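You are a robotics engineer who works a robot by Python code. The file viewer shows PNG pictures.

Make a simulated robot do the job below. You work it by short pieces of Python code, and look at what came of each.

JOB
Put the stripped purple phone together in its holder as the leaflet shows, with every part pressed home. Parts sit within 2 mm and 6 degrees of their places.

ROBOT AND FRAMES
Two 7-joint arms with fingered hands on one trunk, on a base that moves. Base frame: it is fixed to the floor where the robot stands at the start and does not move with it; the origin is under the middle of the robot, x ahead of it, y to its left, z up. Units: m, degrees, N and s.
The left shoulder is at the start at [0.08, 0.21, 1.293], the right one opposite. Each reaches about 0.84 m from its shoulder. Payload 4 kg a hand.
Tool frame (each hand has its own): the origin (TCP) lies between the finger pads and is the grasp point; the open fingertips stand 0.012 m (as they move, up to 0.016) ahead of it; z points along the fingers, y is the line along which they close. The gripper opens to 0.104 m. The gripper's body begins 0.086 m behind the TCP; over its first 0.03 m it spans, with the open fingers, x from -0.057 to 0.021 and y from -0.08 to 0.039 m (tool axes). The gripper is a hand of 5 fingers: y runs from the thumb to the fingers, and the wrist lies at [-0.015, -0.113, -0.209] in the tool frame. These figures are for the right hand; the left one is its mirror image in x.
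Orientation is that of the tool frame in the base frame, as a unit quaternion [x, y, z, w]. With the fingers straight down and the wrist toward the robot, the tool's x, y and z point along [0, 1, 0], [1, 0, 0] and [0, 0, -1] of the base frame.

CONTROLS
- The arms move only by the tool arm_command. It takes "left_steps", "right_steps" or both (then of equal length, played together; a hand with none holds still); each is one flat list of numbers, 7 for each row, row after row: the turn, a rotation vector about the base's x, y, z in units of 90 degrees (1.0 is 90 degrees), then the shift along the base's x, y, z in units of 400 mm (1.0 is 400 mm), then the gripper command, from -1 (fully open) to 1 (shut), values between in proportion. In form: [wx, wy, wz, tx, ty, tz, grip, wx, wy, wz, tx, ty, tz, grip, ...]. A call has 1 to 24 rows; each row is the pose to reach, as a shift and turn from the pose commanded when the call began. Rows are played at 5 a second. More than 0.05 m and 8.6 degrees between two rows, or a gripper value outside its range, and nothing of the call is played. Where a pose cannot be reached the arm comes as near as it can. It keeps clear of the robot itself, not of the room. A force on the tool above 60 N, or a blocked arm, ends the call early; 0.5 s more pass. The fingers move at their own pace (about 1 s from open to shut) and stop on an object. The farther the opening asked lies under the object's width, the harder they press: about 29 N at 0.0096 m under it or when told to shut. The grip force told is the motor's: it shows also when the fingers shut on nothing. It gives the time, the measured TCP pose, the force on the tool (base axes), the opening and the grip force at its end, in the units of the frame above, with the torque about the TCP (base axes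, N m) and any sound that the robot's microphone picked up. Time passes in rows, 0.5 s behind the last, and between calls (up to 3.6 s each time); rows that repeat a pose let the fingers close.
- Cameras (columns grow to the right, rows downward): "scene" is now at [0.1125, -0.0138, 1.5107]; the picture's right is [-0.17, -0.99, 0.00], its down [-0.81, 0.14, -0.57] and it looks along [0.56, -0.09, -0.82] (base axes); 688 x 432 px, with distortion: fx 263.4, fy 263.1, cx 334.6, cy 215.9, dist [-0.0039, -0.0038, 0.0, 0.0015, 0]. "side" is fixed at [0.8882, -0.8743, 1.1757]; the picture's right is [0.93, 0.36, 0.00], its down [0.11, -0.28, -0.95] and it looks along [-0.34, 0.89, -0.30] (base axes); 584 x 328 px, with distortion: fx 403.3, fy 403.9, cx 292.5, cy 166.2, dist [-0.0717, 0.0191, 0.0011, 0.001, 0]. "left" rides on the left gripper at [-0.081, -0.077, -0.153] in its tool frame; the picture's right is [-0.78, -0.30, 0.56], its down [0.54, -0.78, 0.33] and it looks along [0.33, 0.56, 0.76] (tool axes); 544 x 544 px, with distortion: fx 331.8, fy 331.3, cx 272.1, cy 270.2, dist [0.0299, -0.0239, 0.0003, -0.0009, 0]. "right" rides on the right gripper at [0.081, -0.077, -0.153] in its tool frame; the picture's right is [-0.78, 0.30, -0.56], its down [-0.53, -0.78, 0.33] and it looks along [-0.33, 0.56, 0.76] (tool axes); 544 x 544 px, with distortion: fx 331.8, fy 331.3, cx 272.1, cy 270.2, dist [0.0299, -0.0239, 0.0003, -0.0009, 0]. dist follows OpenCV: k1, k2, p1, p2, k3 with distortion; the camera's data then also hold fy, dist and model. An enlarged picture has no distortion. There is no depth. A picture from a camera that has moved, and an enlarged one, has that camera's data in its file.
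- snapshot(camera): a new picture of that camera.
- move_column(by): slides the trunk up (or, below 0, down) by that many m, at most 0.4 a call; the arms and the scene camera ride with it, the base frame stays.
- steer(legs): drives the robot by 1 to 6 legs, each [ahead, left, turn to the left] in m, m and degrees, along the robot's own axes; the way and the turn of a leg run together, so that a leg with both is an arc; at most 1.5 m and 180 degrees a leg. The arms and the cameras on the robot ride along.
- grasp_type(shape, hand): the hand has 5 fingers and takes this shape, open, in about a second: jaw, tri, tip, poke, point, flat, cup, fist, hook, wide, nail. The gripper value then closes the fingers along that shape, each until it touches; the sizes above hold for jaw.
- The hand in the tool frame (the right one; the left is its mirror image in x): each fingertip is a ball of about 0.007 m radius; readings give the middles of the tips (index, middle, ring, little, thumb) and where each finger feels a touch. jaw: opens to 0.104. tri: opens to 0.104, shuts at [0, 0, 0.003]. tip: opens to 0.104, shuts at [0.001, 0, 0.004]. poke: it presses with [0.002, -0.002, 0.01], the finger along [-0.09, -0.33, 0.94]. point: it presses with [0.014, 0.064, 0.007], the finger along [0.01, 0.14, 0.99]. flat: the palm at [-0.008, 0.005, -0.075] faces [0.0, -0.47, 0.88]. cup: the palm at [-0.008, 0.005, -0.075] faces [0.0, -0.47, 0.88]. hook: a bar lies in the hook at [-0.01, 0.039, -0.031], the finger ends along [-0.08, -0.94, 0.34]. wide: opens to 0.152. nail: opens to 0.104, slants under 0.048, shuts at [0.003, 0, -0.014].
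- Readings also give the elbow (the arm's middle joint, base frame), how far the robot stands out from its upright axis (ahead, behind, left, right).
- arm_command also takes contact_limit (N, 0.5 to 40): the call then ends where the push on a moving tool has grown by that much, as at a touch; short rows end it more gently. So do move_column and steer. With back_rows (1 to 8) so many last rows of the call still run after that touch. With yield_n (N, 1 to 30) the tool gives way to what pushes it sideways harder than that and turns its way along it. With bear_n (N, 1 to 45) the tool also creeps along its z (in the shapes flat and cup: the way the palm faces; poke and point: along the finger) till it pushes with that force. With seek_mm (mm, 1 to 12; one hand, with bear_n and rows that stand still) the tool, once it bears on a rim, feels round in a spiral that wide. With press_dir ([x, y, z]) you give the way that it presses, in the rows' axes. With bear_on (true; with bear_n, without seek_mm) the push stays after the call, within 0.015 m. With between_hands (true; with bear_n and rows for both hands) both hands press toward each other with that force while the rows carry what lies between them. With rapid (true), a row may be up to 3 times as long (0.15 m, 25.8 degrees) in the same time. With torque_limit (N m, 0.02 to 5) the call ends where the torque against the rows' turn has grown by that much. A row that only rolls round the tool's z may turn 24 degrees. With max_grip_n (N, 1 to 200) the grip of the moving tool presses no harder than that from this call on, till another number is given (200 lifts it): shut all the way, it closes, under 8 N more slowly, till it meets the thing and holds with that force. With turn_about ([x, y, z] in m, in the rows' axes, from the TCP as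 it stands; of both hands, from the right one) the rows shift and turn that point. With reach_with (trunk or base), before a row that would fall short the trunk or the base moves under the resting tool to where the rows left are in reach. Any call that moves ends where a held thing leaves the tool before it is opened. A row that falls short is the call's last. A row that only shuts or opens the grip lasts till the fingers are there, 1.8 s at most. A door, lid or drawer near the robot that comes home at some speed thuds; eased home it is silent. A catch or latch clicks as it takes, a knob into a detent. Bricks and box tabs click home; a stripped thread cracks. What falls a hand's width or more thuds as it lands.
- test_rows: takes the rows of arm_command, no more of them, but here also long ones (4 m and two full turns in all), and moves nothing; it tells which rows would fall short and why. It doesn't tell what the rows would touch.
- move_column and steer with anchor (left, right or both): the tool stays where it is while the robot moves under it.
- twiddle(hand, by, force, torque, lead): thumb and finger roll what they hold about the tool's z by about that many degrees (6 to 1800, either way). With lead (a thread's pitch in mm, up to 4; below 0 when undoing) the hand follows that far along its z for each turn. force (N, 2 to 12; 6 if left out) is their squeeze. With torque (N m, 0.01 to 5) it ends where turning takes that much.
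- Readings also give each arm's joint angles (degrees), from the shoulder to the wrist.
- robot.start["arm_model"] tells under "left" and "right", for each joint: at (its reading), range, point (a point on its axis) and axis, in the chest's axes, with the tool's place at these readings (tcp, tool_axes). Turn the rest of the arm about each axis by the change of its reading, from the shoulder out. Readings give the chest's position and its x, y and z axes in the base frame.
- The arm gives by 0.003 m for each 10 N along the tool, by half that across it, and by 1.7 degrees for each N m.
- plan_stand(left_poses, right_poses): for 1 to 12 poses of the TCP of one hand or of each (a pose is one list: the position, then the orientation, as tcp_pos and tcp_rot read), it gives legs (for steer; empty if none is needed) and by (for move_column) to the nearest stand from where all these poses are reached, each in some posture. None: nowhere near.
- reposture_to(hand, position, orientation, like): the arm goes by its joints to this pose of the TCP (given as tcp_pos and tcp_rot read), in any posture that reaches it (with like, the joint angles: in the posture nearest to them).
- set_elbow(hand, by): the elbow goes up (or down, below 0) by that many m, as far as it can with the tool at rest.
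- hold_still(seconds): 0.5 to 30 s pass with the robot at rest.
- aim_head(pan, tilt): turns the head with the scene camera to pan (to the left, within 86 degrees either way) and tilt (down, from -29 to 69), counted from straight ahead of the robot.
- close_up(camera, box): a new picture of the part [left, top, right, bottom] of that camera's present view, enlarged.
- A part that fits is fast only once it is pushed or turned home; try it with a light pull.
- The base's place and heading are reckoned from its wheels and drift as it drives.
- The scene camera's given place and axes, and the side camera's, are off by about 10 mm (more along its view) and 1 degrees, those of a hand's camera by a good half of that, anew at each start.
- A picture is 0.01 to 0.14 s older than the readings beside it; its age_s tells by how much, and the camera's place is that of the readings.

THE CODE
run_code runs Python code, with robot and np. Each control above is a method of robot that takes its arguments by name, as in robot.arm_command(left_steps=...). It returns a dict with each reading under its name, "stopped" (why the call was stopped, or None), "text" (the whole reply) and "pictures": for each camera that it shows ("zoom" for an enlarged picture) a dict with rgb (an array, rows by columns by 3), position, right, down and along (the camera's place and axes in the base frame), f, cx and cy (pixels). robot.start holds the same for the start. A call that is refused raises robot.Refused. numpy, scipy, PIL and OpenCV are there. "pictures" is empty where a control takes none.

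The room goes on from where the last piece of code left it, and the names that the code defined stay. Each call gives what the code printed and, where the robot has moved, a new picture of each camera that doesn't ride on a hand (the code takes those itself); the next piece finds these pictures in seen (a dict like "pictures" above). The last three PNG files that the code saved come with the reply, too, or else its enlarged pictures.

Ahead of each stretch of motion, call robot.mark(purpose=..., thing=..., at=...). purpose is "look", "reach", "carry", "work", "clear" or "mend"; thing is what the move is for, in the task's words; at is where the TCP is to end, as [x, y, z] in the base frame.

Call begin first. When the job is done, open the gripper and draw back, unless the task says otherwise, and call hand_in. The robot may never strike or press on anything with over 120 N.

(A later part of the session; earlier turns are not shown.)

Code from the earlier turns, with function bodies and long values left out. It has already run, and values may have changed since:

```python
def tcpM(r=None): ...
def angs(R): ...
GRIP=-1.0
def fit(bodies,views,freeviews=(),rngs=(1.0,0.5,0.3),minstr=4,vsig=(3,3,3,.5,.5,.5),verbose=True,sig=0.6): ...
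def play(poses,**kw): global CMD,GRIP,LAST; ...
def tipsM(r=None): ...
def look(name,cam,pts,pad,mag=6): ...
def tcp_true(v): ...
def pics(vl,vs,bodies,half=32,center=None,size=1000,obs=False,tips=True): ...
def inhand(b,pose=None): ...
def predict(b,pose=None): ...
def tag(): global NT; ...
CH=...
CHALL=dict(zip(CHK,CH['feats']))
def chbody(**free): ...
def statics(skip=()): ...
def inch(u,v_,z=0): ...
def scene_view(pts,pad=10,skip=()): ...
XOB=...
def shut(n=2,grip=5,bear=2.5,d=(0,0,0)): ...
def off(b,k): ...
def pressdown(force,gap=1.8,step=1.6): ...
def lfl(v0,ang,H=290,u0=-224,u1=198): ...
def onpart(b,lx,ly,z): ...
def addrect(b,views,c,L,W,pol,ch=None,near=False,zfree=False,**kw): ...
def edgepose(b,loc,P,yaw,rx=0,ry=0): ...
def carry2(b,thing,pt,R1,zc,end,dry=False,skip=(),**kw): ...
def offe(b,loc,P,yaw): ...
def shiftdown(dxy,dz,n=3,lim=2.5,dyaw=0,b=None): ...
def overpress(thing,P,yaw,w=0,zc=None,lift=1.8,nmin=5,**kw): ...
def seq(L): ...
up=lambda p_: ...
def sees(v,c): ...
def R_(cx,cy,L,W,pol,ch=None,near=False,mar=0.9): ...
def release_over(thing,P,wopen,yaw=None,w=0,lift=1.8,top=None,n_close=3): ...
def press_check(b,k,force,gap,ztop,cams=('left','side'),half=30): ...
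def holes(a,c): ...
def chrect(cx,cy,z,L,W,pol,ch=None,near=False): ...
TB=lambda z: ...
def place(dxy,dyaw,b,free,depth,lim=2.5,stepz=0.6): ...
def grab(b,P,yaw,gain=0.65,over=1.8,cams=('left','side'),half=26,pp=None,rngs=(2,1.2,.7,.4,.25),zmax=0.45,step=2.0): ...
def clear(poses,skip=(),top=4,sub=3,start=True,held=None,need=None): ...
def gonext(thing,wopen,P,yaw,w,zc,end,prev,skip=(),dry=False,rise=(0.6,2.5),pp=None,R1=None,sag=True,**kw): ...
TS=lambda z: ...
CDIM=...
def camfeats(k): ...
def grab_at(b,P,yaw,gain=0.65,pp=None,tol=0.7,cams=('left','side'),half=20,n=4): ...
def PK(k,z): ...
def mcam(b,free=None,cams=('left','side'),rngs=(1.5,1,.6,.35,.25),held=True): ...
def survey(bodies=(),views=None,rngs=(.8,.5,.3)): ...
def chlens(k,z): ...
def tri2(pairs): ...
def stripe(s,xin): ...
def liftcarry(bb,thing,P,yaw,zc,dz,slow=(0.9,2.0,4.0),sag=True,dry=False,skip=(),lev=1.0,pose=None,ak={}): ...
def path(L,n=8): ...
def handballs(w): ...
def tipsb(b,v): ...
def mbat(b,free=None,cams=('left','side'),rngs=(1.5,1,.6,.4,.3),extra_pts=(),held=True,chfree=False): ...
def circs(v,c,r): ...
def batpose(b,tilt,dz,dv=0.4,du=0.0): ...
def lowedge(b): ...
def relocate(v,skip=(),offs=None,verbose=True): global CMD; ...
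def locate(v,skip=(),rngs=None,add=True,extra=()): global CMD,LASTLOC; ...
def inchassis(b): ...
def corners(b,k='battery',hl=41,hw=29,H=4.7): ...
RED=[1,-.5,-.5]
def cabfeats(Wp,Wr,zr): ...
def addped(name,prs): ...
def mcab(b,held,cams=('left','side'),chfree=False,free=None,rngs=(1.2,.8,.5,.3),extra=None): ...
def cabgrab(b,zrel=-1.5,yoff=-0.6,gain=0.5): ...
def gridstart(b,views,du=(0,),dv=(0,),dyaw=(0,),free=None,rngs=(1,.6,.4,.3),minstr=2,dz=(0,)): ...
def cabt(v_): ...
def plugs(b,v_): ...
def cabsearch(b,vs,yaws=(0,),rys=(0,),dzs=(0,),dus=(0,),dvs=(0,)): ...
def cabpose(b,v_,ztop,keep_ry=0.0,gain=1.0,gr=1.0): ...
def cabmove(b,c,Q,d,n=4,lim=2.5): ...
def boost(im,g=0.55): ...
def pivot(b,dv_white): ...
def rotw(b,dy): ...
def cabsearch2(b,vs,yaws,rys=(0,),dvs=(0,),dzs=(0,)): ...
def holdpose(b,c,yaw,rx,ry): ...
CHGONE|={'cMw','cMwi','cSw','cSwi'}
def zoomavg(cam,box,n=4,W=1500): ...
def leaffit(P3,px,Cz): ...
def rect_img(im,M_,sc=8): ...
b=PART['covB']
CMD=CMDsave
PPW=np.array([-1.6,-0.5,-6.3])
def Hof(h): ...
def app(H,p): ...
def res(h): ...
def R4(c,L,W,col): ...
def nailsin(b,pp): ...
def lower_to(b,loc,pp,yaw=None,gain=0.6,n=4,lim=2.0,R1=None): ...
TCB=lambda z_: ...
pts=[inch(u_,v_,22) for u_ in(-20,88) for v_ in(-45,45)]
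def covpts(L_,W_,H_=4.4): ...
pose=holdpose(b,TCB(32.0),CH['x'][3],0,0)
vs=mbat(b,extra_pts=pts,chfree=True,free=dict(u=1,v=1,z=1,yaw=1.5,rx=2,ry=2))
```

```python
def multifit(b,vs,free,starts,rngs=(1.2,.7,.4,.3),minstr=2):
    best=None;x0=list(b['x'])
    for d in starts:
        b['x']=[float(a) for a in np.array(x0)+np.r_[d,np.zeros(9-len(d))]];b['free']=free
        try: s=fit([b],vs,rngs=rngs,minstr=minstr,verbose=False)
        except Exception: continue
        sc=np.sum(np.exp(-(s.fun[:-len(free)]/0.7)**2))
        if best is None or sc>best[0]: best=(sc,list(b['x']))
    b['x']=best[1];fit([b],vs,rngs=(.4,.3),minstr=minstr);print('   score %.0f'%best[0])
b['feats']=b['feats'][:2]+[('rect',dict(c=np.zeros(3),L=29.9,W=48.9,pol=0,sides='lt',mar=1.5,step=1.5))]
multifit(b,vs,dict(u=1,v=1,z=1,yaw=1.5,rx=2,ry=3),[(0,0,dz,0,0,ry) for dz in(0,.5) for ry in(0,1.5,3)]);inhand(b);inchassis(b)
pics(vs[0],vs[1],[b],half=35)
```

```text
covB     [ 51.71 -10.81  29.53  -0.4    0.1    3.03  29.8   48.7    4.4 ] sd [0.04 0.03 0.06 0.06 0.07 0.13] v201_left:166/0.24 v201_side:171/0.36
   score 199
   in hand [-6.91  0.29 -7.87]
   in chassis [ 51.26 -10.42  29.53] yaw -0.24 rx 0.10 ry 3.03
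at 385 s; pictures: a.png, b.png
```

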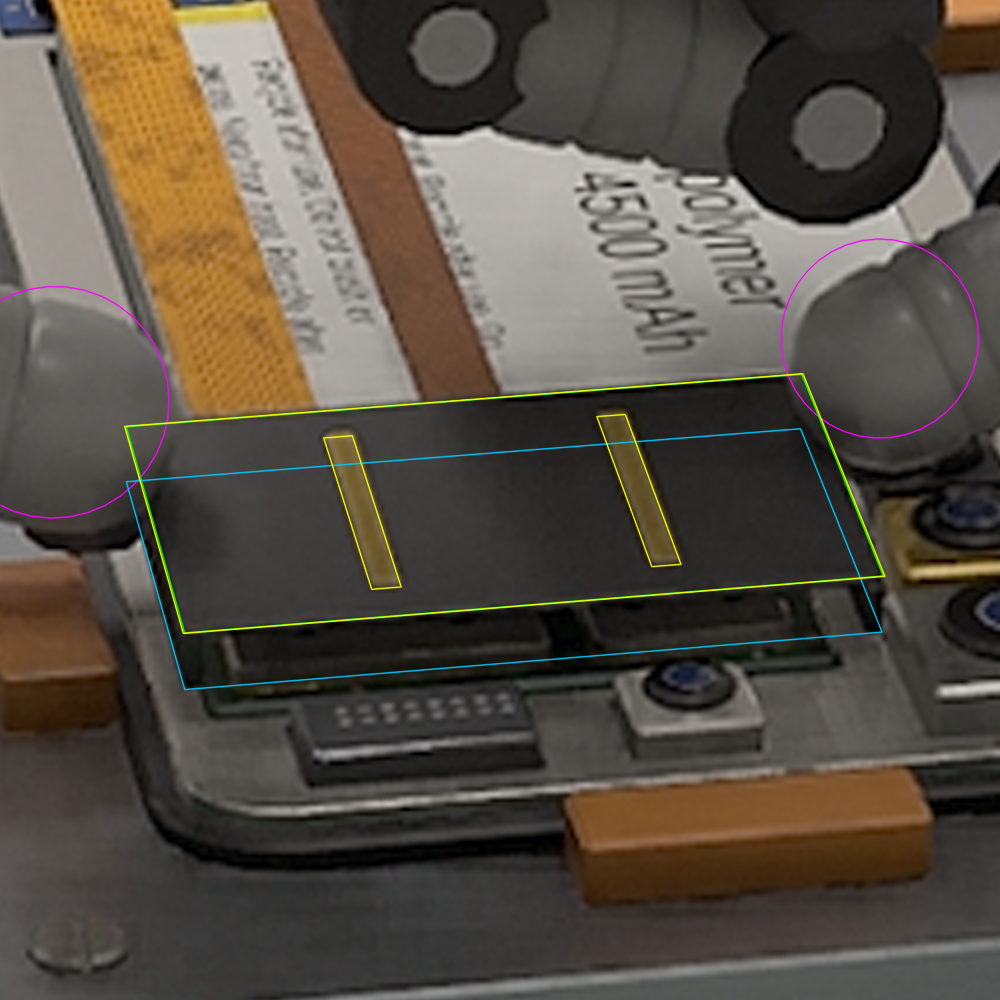

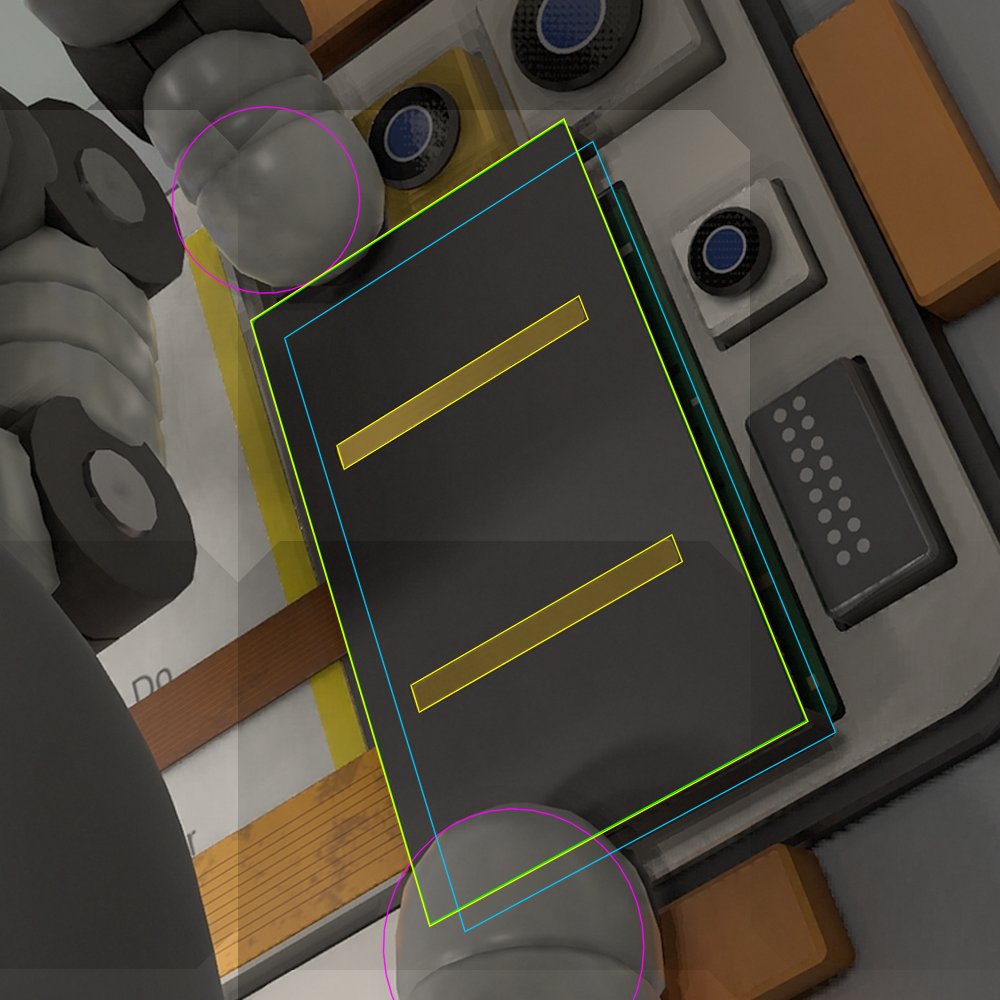

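```python
p0,Ra=CMD;d=np.array([-0.1,-0.4,0])
play([(p0+d*.5-[0,0,0.4],Ra,GRIP),(p0+d-[0,0,0.9],Ra,GRIP)]+[(p0+d-[0,0,0.9+0.6*i],Ra,GRIP) for i in range(1,5)],contact_limit=2.0)
vs=mbat(b,extra_pts=pts,chfree=True,free=dict(u=1,v=1,z=1,yaw=1.5,rx=2,ry=2))
multifit(b,vs,dict(u=1,v=1,z=1,yaw=1.5,rx=2,ry=3),[(0,0,dz,0,0,ry) for dz in(-.5,0,.5) for ry in(0,-1.5,-3)]);inhand(b);inchassis(b)
pics(vs[0],vs[1],[b],half=35)
```

```text
t=386.5 stop: None | tcp [ 43.38 -13.36  21.57] ang [-0.74 -0.28  0.31] F [-0.2  0.1  0.8] w 42.6 gf 4.6 idx [ -2.3  29.3 -14.1] th [ -1.8 -30.  -14.9]
   > left_touch: [[0.0027, 0.0245, -0.008], -, -, -, [0.0021, -0.0235, -0.0068]]
   > left joints allow a turn about the tool's z of: [140.0, -80.0]
    err [-1.37 -2.    3.25] [-0.23  0.08 -0.18]
   true tcp [ 44.35 -11.4   20.1 ] [-0.54 -0.19  0.48]  read-true [-0.96 -1.95  1.47] [-0.21 -0.09 -0.18] score 168/275
   chassis [ 0.52 -0.28 21.85 -0.12]
covB     [ 51.68 -11.52  28.61  -0.22  -0.37   2.97  29.8   48.7    4.4 ] sd [0.04 0.03 0.05 0.07 0.06 0.13] v202_left:153/0.30 v202_side:171/0.12
   in hand [-7.33  0.   -8.5 ]
   tilt in hand [179.1  -3.2 179.8]
   tips in part: idx [-5.2 29.2  5.8] mid [-18.7  -4.1  47. ] th [ -6.  -30.1   5.6]
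covB     [ 51.68 -11.52  28.62  -0.22  -0.38   2.96  29.8   48.7    4.4 ] sd [0.04 0.03 0.05 0.07 0.06 0.13] v202_left:158/0.30 v202_side:171/0.12
   score 250
   in hand [-7.33  0.   -8.5 ]
   in chassis [ 51.19 -11.13  28.62] yaw -0.10 rx -0.38 ry 2.96
at 387 s; pictures: scene, side, a.png, b.png
```

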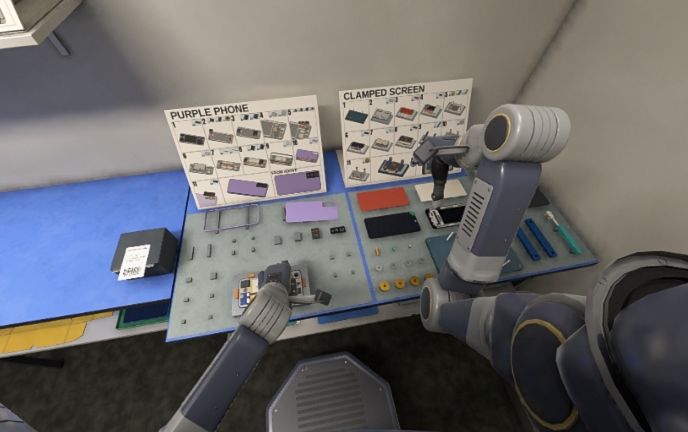

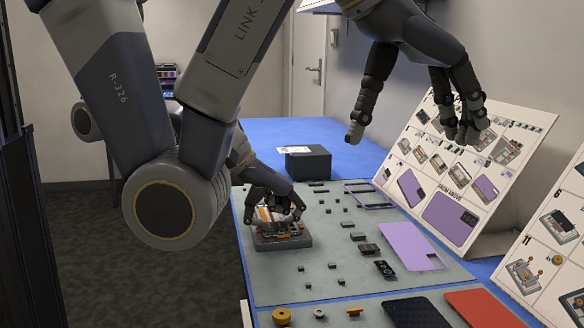

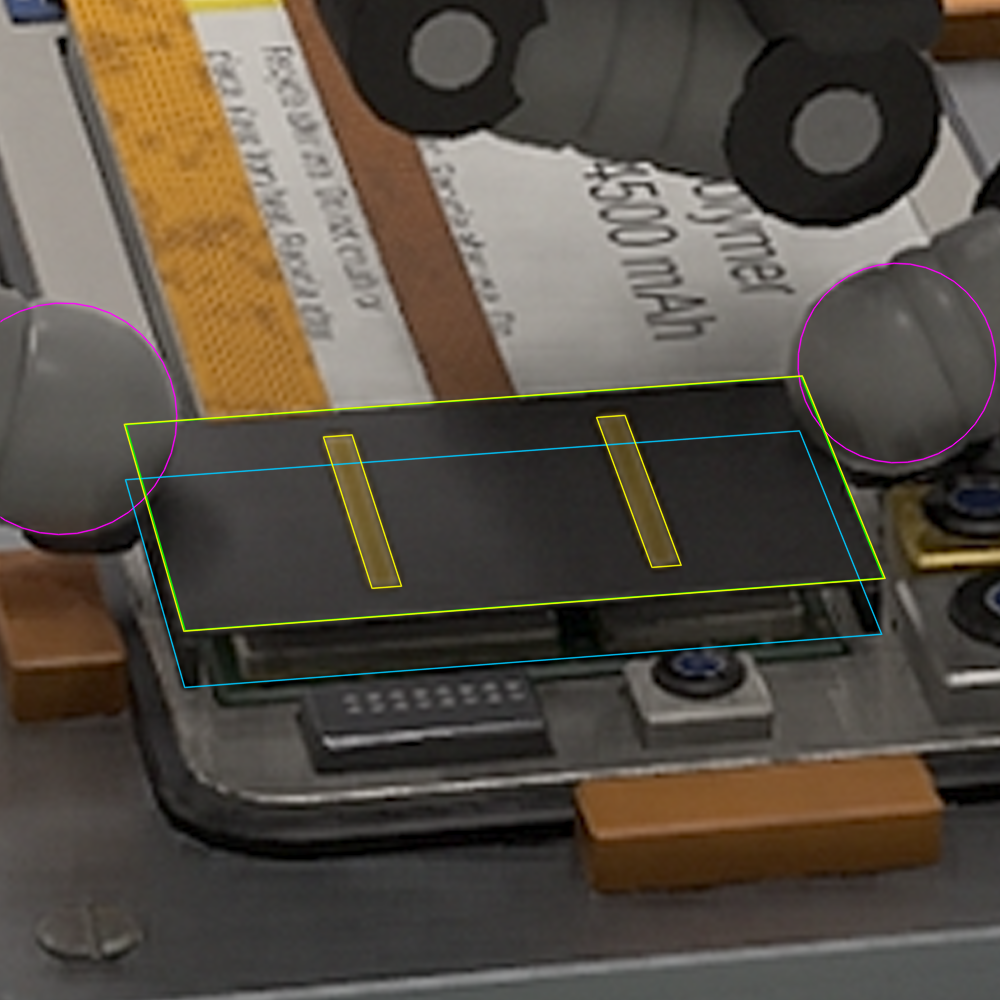

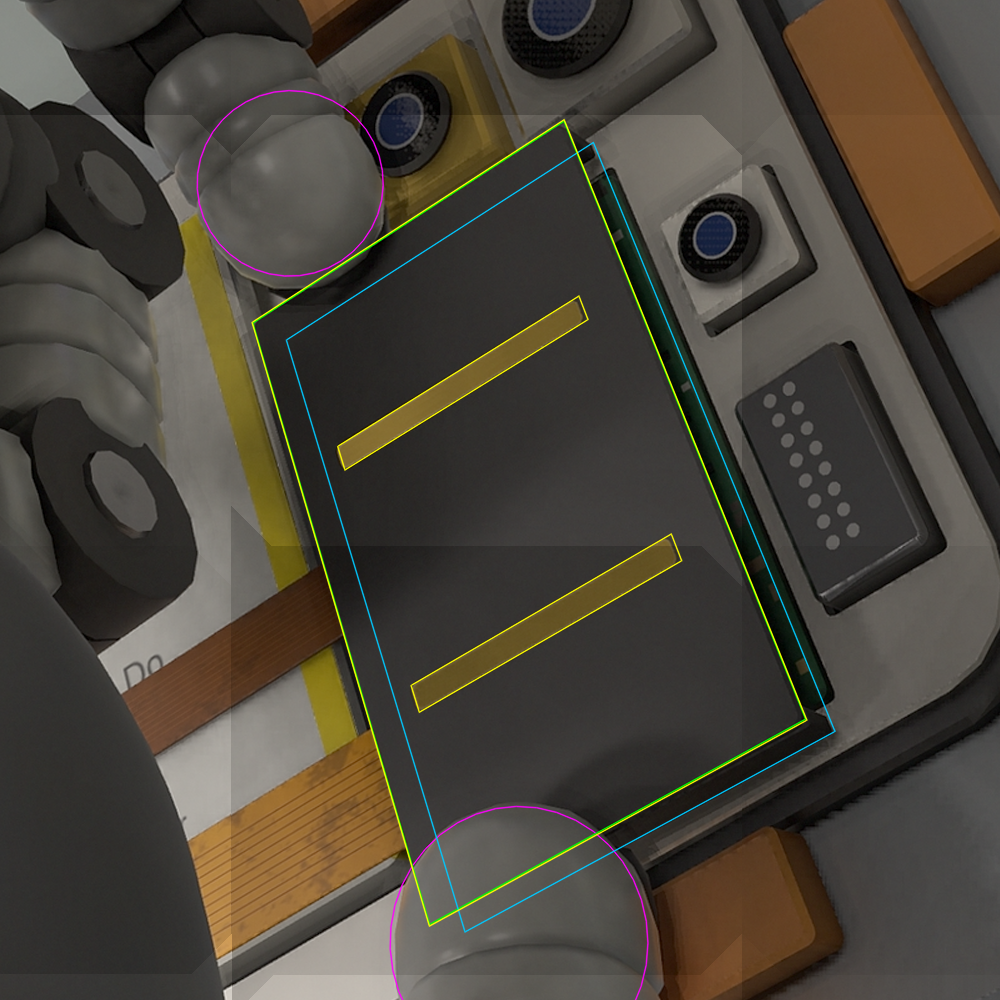

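```python
BLU=[-.7,-.3,1]
for k,(u_,v_,z_) in dict(cam1=(69.47,23.03,26.8),cam2=(53,23.03,26.8),cam3=(40.5,23.03,26.2),front=(72.75,-0.97,25.7)).items():
    D_=CDIM[k][3]
    CHALL['lb_'+k]=('circ',dict(D=D_,c=[u_,v_,z_-21.85],pol=1,ch=BLU,n=32));CHALL['lw_'+k]=('circ',dict(D=D_*1.16,c=[u_,v_,z_-21.85],pol=1,n=32,near=True))
CHALL['ribB']=('rect',dict(c=np.array([-8.75,-9,3.45]),L=80,W=6,pol=1,ch=RED,step=2,mar=0,sides='bt'))
CHALL['ribO']=('rect',dict(c=np.array([-8.75,-24,3.45]),L=80,W=9,pol=1,ch=RED,step=2,mar=0,sides='bt'))
CHGONE|={'hB0','hB1','hB2','hB3','hS0','hS1','hS2','hS3'}
def joint(b,vs,free,rngs=(1.5,.8,.5,.3),chs=.4):
    vl=vs[0];st=[s_ for s_ in statics([b['name']]) if s_['name']!='chassis'];fv=[v for v in vs if v['cam']!='side']
    best=None;p,R=vl['pose'];c0=list(CH['x']);pz,Rz=vl['pose0']
    for o in [p]+[pz+np.array(a,float) for a in((0,0,0),(0,0,-1.5),(0,0,1.5),(1.5,0,0),(-1.5,0,0))]:
        vl['pose']=(o,Rz);CH['x']=list(c0)
        s=fit(st+[chbody(u=chs,v=chs,yaw=chs*.7)],vs,fv,rngs=rngs,minstr=2,vsig=(1.5,1.5,1.5,.2,.2,.2),verbose=False)
        sc=np.sum(np.exp(-(s.fun[:-3-6*len(fv)]/0.7)**2))
        if best is None or sc>best[0]: best=(sc,vl['pose'],list(CH['x']))
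    vl['pose']=best[1];CH['x']=best[2];globals()['CMD']=tcp_true(vl);vl['tips']=CMD[0]+np.array(vl['read']['left_fingertips'])*1000@CMD[1].T
    print('   true tcp',np.round(CMD[0],2),np.round(angs(CMD[1]),2),'chassis',np.round(CH['x'][:4],2),'score %.0f'%best[0])
    b['free']=free;fit([b],vs,rngs=(1.2,.7,.4,.3),minstr=2)
joint(b,vs,dict(u=1,v=1,z=1,yaw=1.5,rx=2,ry=3));inhand(b);inchassis(b)
pics(vs[0],vs[1],[b,chbody()],half=35)
```

```text
true tcp [ 44.57 -11.88  20.71] [-0.53 -0.29  0.39] chassis [ 0.32 -0.18 21.85 -0.25] score 602
covB     [ 50.76 -11.39  28.15  -0.2    0.27   3.13  29.8   48.7    4.4 ] sd [0.04 0.03 0.05 0.08 0.06 0.16] v202_left:147/0.28 v202_side:170/0.07
   in hand [-6.22  0.6  -7.4 ]
   in chassis [ 50.49 -10.98  28.15] yaw 0.05 rx 0.27 ry 3.13
at 387 s; pictures: a.png, b.png
```

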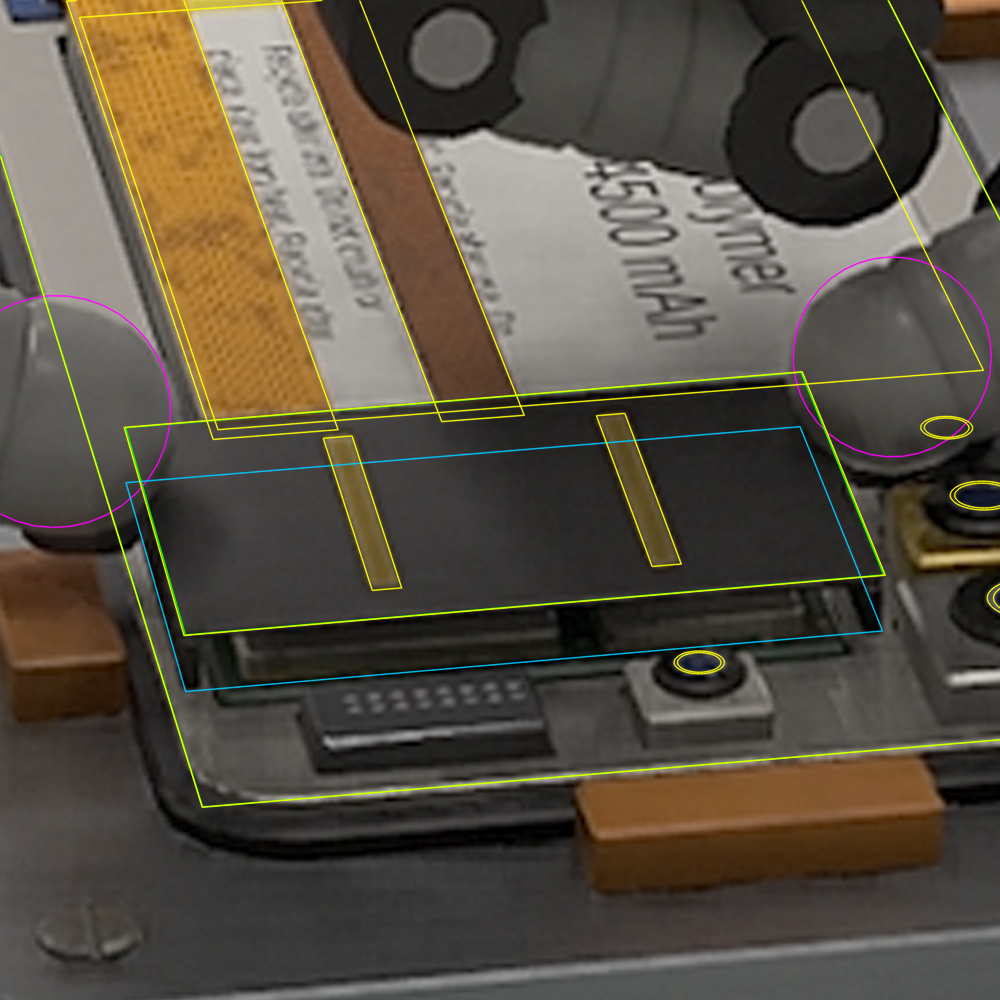

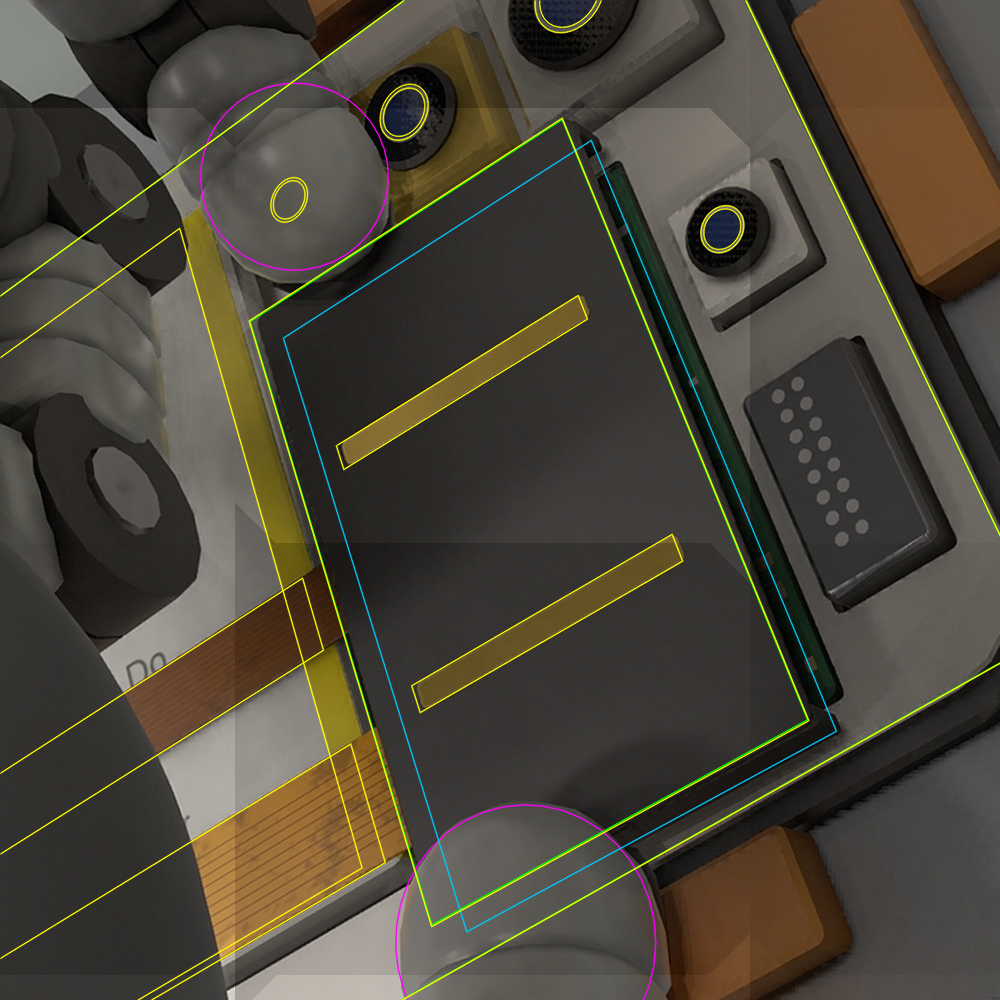

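```python
def mpart(b,held=True,free=None,extra=None,cams=('left','side'),starts=None,pad=10):
    if held: predict(b)
    ex=list(pts if extra is None else extra);L_,W_=b['x'][6:8];P4=[onpart(b,a,c,b['x'][2]) for a in(-L_/2-3,L_/2+3) for c in(-W_/2-3,W_/2+3)]
    t=tipsM();tg=tag();vl=look(tg+'_left','left',[t[0],t[4]]+P4+ex,pad);vs=[vl];vl['pose0']=vl['pose']
    if 'side' in cams: vs.append(look(tg+'_side','side',P4+ex,pad))
    if 'scene' in cams: vs.append(scene_view(P4+ex,8,skip=[b['name']]))
    for v in vs: v['occ']=[(t[0],8),(t[4],9.5)]
    st=[s_ for s_ in statics([b['name']]) if s_['name']!='chassis'];fv=[v for v in vs if v['cam']!='side'];best=None;c0=list(CH['x']);pz,Rz=vl['pose0']
    for a in((0,0,0),(0,0,-1.5),(0,0,1.5),(1.5,0,0),(-1.5,0,0),(0,1.5,0),(0,-1.5,0)):
        vl['pose']=(pz+np.array(a,float),Rz);CH['x']=list(c0)
        s=fit(st+[chbody(u=.4,v=.4,yaw=.3)],vs,fv,rngs=(1.5,.8,.5,.3),minstr=2,vsig=(1.5,1.5,1.5,.2,.2,.2),verbose=False)
        sc=np.sum(np.exp(-(s.fun[:-3-6*len(fv)]/0.7)**2))
        if best is None or sc>best[0]: best=(sc,[v['pose'] for v in vs],list(CH['x']))
    for v,p_ in zip(vs,best[1]): v['pose']=p_
    CH['x']=best[2];globals()['CMD']=tcp_true(vl);vl['tips']=CMD[0]+np.array(vl['read']['left_fingertips'])*1000@CMD[1].T
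    print('   true tcp',np.round(CMD[0],2),np.round(angs(CMD[1]),2),'read-true',np.round(tcpM(vl['read'])[0]-CMD[0],2),'chassis',np.round(CH['x'][:4],2),'score %.0f'%best[0])
    if held: predict(b)
    multifit(b,vs,free or dict(u=1,v=1,z=1,yaw=1.5,rx=2,ry=3),starts or [(0,0,0),(.5,0,.3),(-.5,0,-.3),(0,0,-.7),(0,0,.7),(0,0,0,0,0,-2)])
    if held: inhand(b)
    inchassis(b);return vs
p0,Ra=CMD;d=np.array([0.2,0,0])
play([(p0+d-[0,0,0.5*i],Ra,GRIP) for i in range(1,5)],contact_limit=2.0)
vs=mpart(b);pics(vs[0],vs[1],[b],half=35)
```

```text
t=387.6 stop: stopped in row 3 (left hand): the force on the tool changed by as much as was asked; the commanded pose now lies on the row's line, as far along as the tool got | tcp [ 45.11 -11.86  20.47] ang [-0.64 -0.43  0.52] F [-0.1  0.3  2. ] w 42.6 gf 4.6 idx [ -0.9  28.7 -13.9] th [ -1.8 -30.  -14.9]
   > left_touch: [[0.0021, 0.0265, -0.0078], -, -, -, [0.0005, -0.0239, -0.0075]]
   > left joints allow a turn about the tool's z of: [140.0, -80.0]
   > stopped in row 3 (left hand): the force on the tool changed by as much as was asked; the commanded pose now lies on the row's line, as far along as the tool got
    err [0.34 0.02 1.76] [ 0.12 -0.14 -0.11]
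   true tcp [ 44.87 -11.02  19.48] [-0.58  0.03  0.45] read-true [ 0.24 -0.84  0.99] chassis [ 0.59  0.12 21.85 -0.17] score 639
covB     [ 51.98 -11.04  28.03  -0.37  -0.13   1.13  29.8   48.7    4.4 ] sd [0.04 0.03 0.05 0.07 0.06 0.14] v203_left:152/0.29 v203_side:171/0.16
   score 237
   in hand [-7.11  0.12 -8.55]
   in chassis [ 51.43 -11.01  28.03] yaw -0.20 rx -0.13 ry 1.13
at 388 s; pictures: scene, side, a.png, b.png
```

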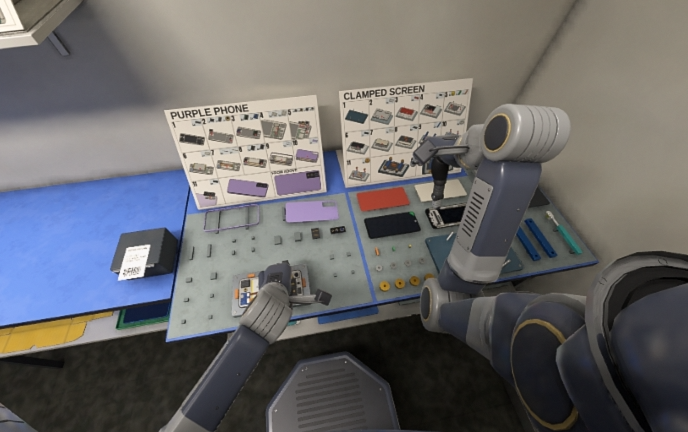

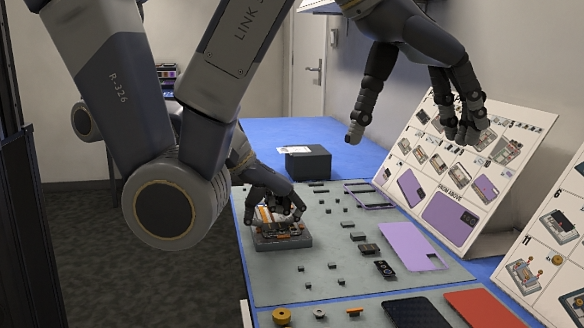

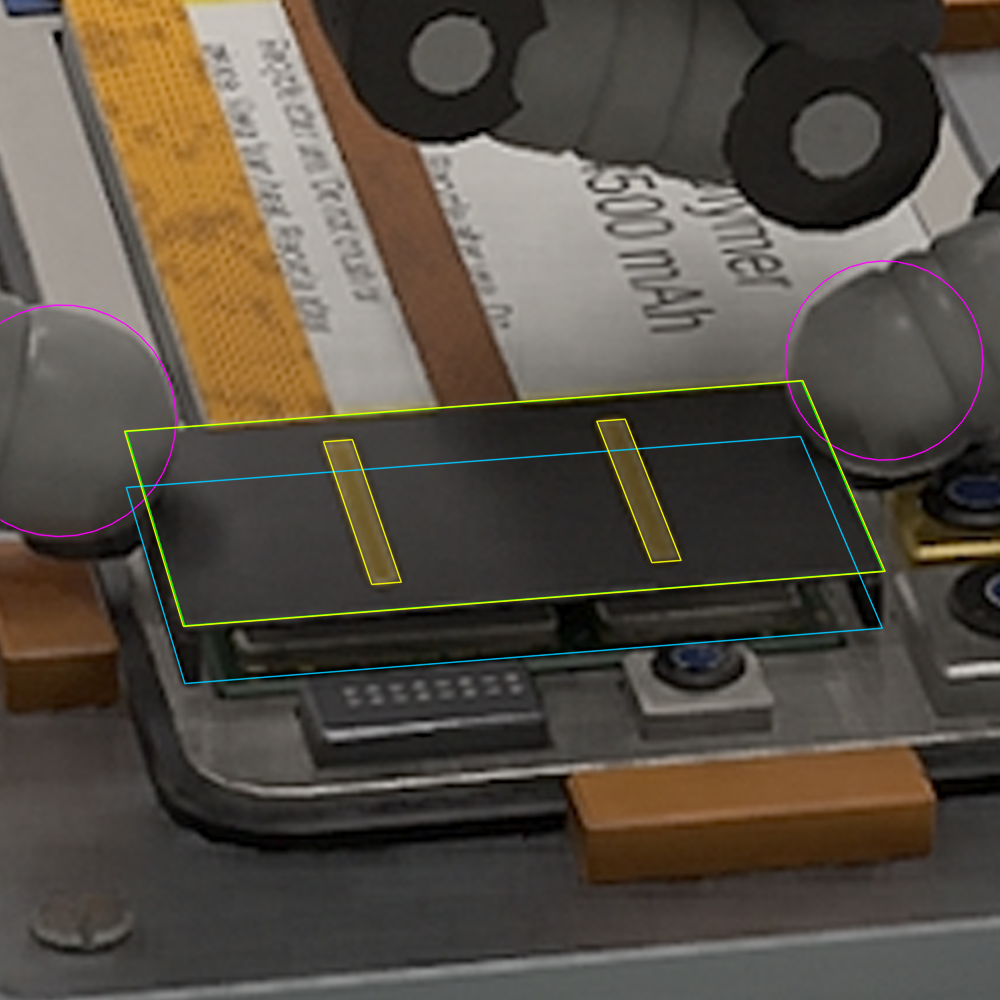

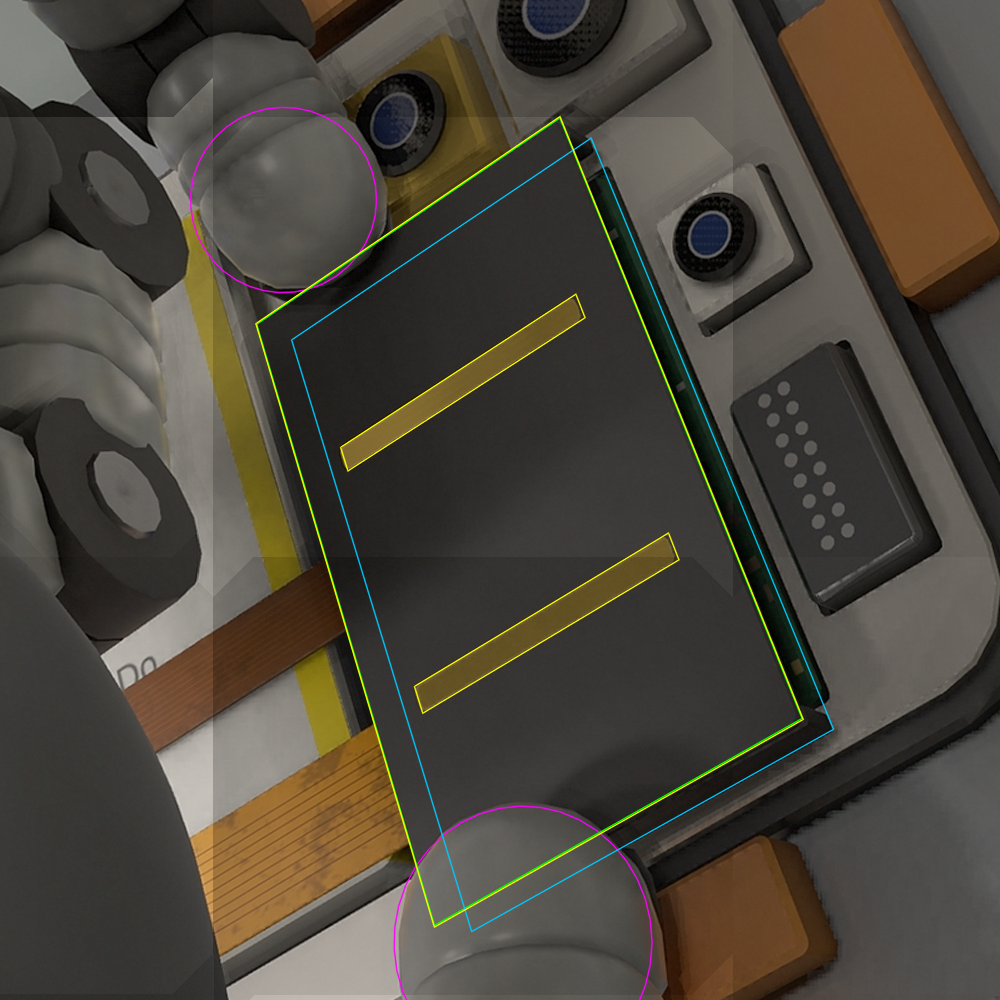

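```python
Ptop=inch(51,-11,27.9)
release_over('big black cover',Ptop,46.5,yaw=0,w=20,lift=2.0,top=CMD[0][2]+4.6,n_close=4)
b['x'][2]-=0.2;vs=mpart(b,held=False);pics(vs[0],vs[1],[b],half=35);nailsin(b,PPW)
```

```text
t=389.7 stop: None | tcp [ 47.8  -10.53  24.37] ang [-0.13 -0.2  -0.26] F [ 0.1 -0.3 -0.7] w 25.6 gf 1.6 idx [ -3.2  17.9 -14.1] th [ -2.1 -21.  -15.4]
   > left joints allow a turn about the tool's z of: [140.0, -80.0]
    err [-0.76 -0.5   0.77] [-0.26 -0.2  -0.13]
   true tcp [ 48.2  -10.19  24.55] [-0.14 -0.15 -0.17] read-true [-0.41 -0.35 -0.18] chassis [ 0.64  0.2  21.85 -0.15] score 604
covB     [ 51.7  -10.95  27.88  -0.26  -0.34  -0.19  29.8   48.7    4.4 ] sd [0.04 0.03 0.06 0.06 0.07 0.11] v204_left:117/0.19 v204_side:161/0.12
   score 224
   in chassis [ 51.09 -11.02  27.88] yaw -0.11 rx -0.34 ry -0.19
   nails in part [-1.91  0.25  2.99]
at 390 s; pictures: scene, side, a.png, b.png
```

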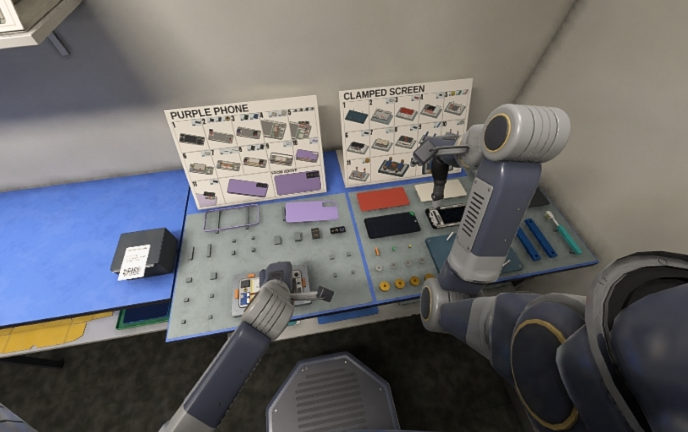

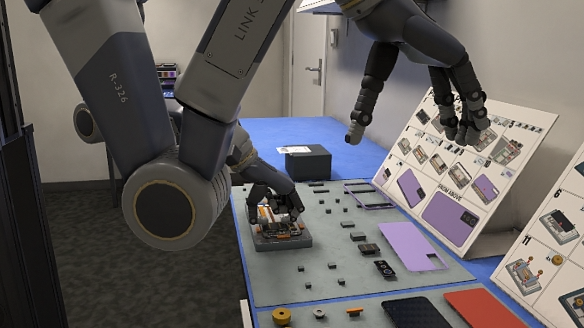

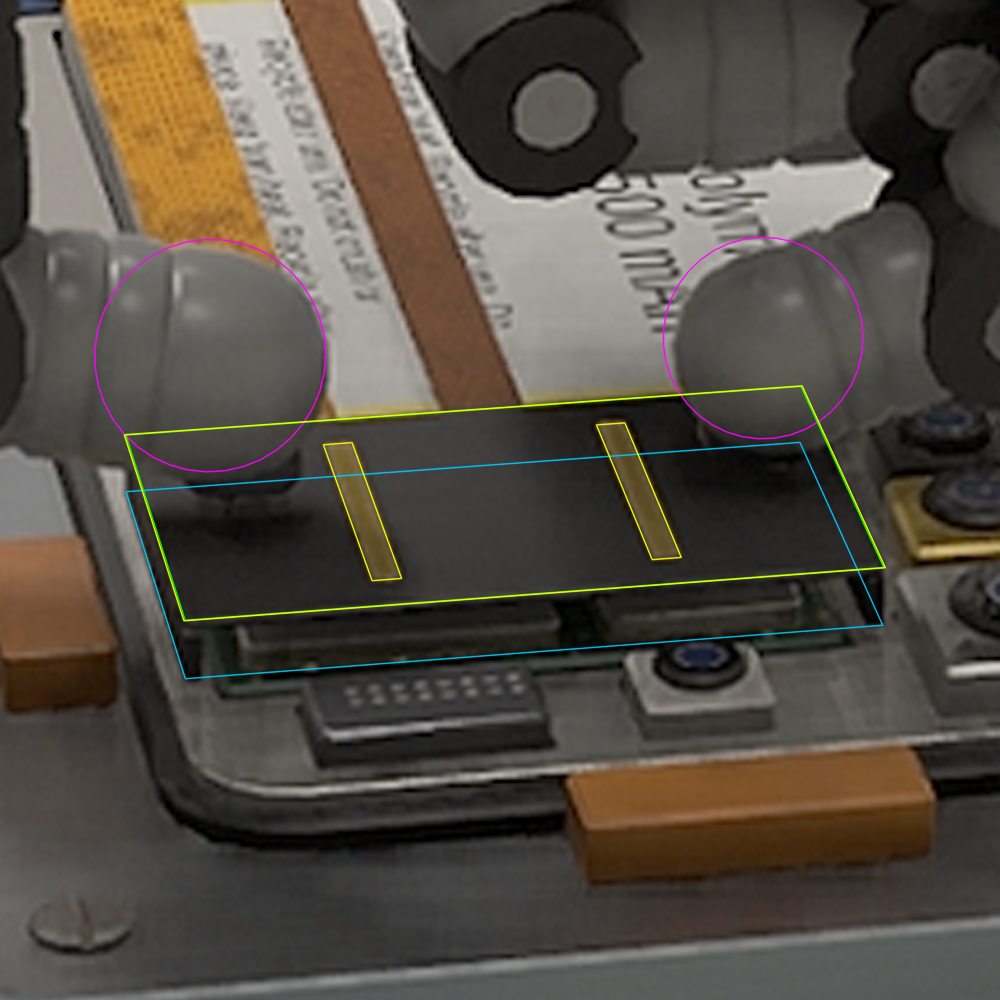

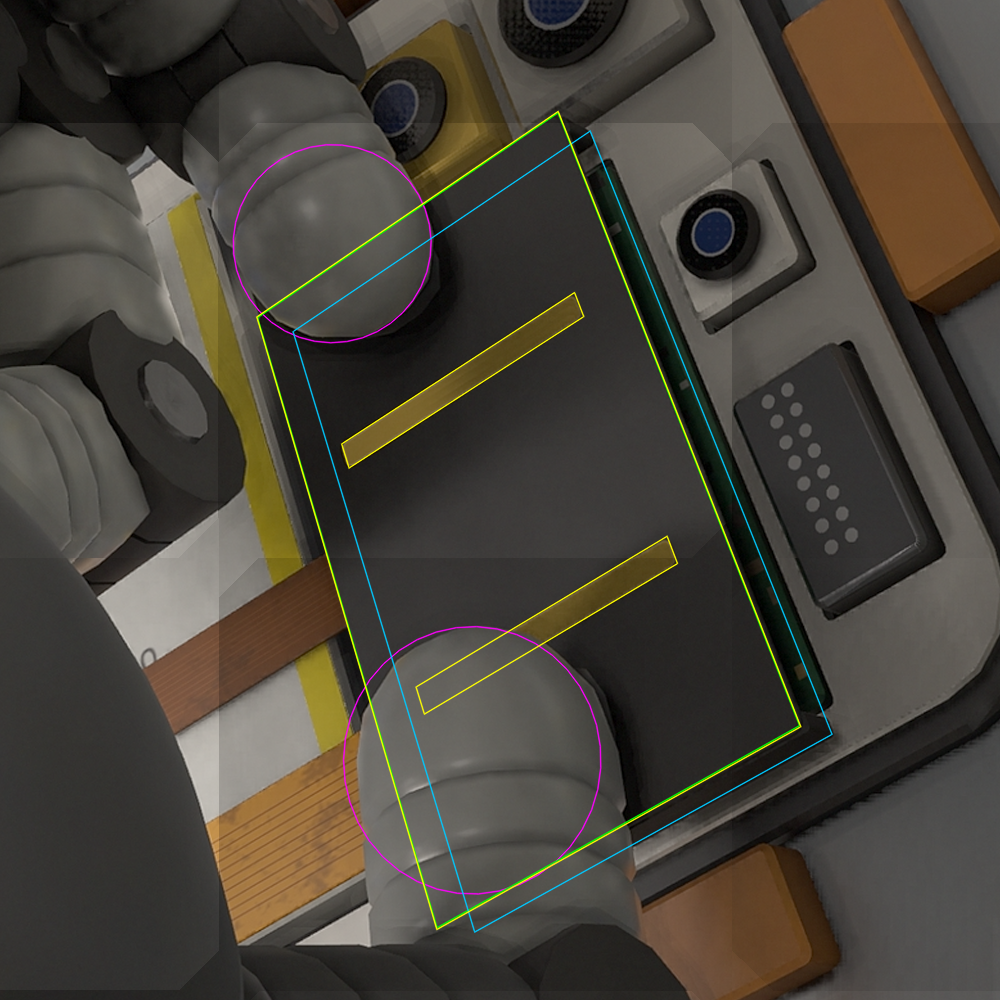

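```python
p1,R1=CMD
r=play([(p1+[0.5,0,-1.5*i],R1,GRIP) for i in range(1,10)],contact_limit=13)
b['x'][2]-=1.2;vs=mpart(b,held=False);pics(vs[0],vs[1],[b],half=35);nailsin(b,PPW)
```

```text
t=392.0 stop: stopped in row 9 (left hand): the force on the tool changed by as much as was asked; the commanded pose now lies on the row's line, as far along as the tool got | tcp [ 48.35 -10.42  19.47] ang [-0.08 -0.59  0.47] F [-0.1  0.4  3.3] w 19.7 gf 0.0 idx [ -2.8  17.1 -12.2] th [ -3.6 -18.8 -15.7]
   > left_touch: [[-0.0058, 0.013, -0.0055], -, -, -, -]
   > left joints allow a turn about the tool's z of: [150.0, -80.0]
   > heard: snap
   > stopped in row 9 (left hand): the force on the tool changed by as much as was asked; the commanded pose now lies on the row's line, as far along as the tool got
    err [-0.35 -0.23  8.42] [ 0.64 -0.44  0.07]
   true tcp [49.21 -9.56 20.42] [-0.15 -0.47  0.53] read-true [-0.86 -0.86 -0.94] chassis [ 0.68  0.25 21.85 -0.16] score 548
covB     [ 51.64 -10.53  26.82  -1.07  -0.66  -0.16  29.8   48.7    4.4 ] sd [0.05 0.04 0.07 0.06 0.09 0.11] v205_left:104/0.26 v205_side:120/0.07
   score 183
   in chassis [ 50.99 -10.64  26.82] yaw -0.91 rx -0.66 ry -0.16
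   nails in part [-0.89  0.39 -0.09]
at 392 s; pictures: scene, side, a.png, b.png
```

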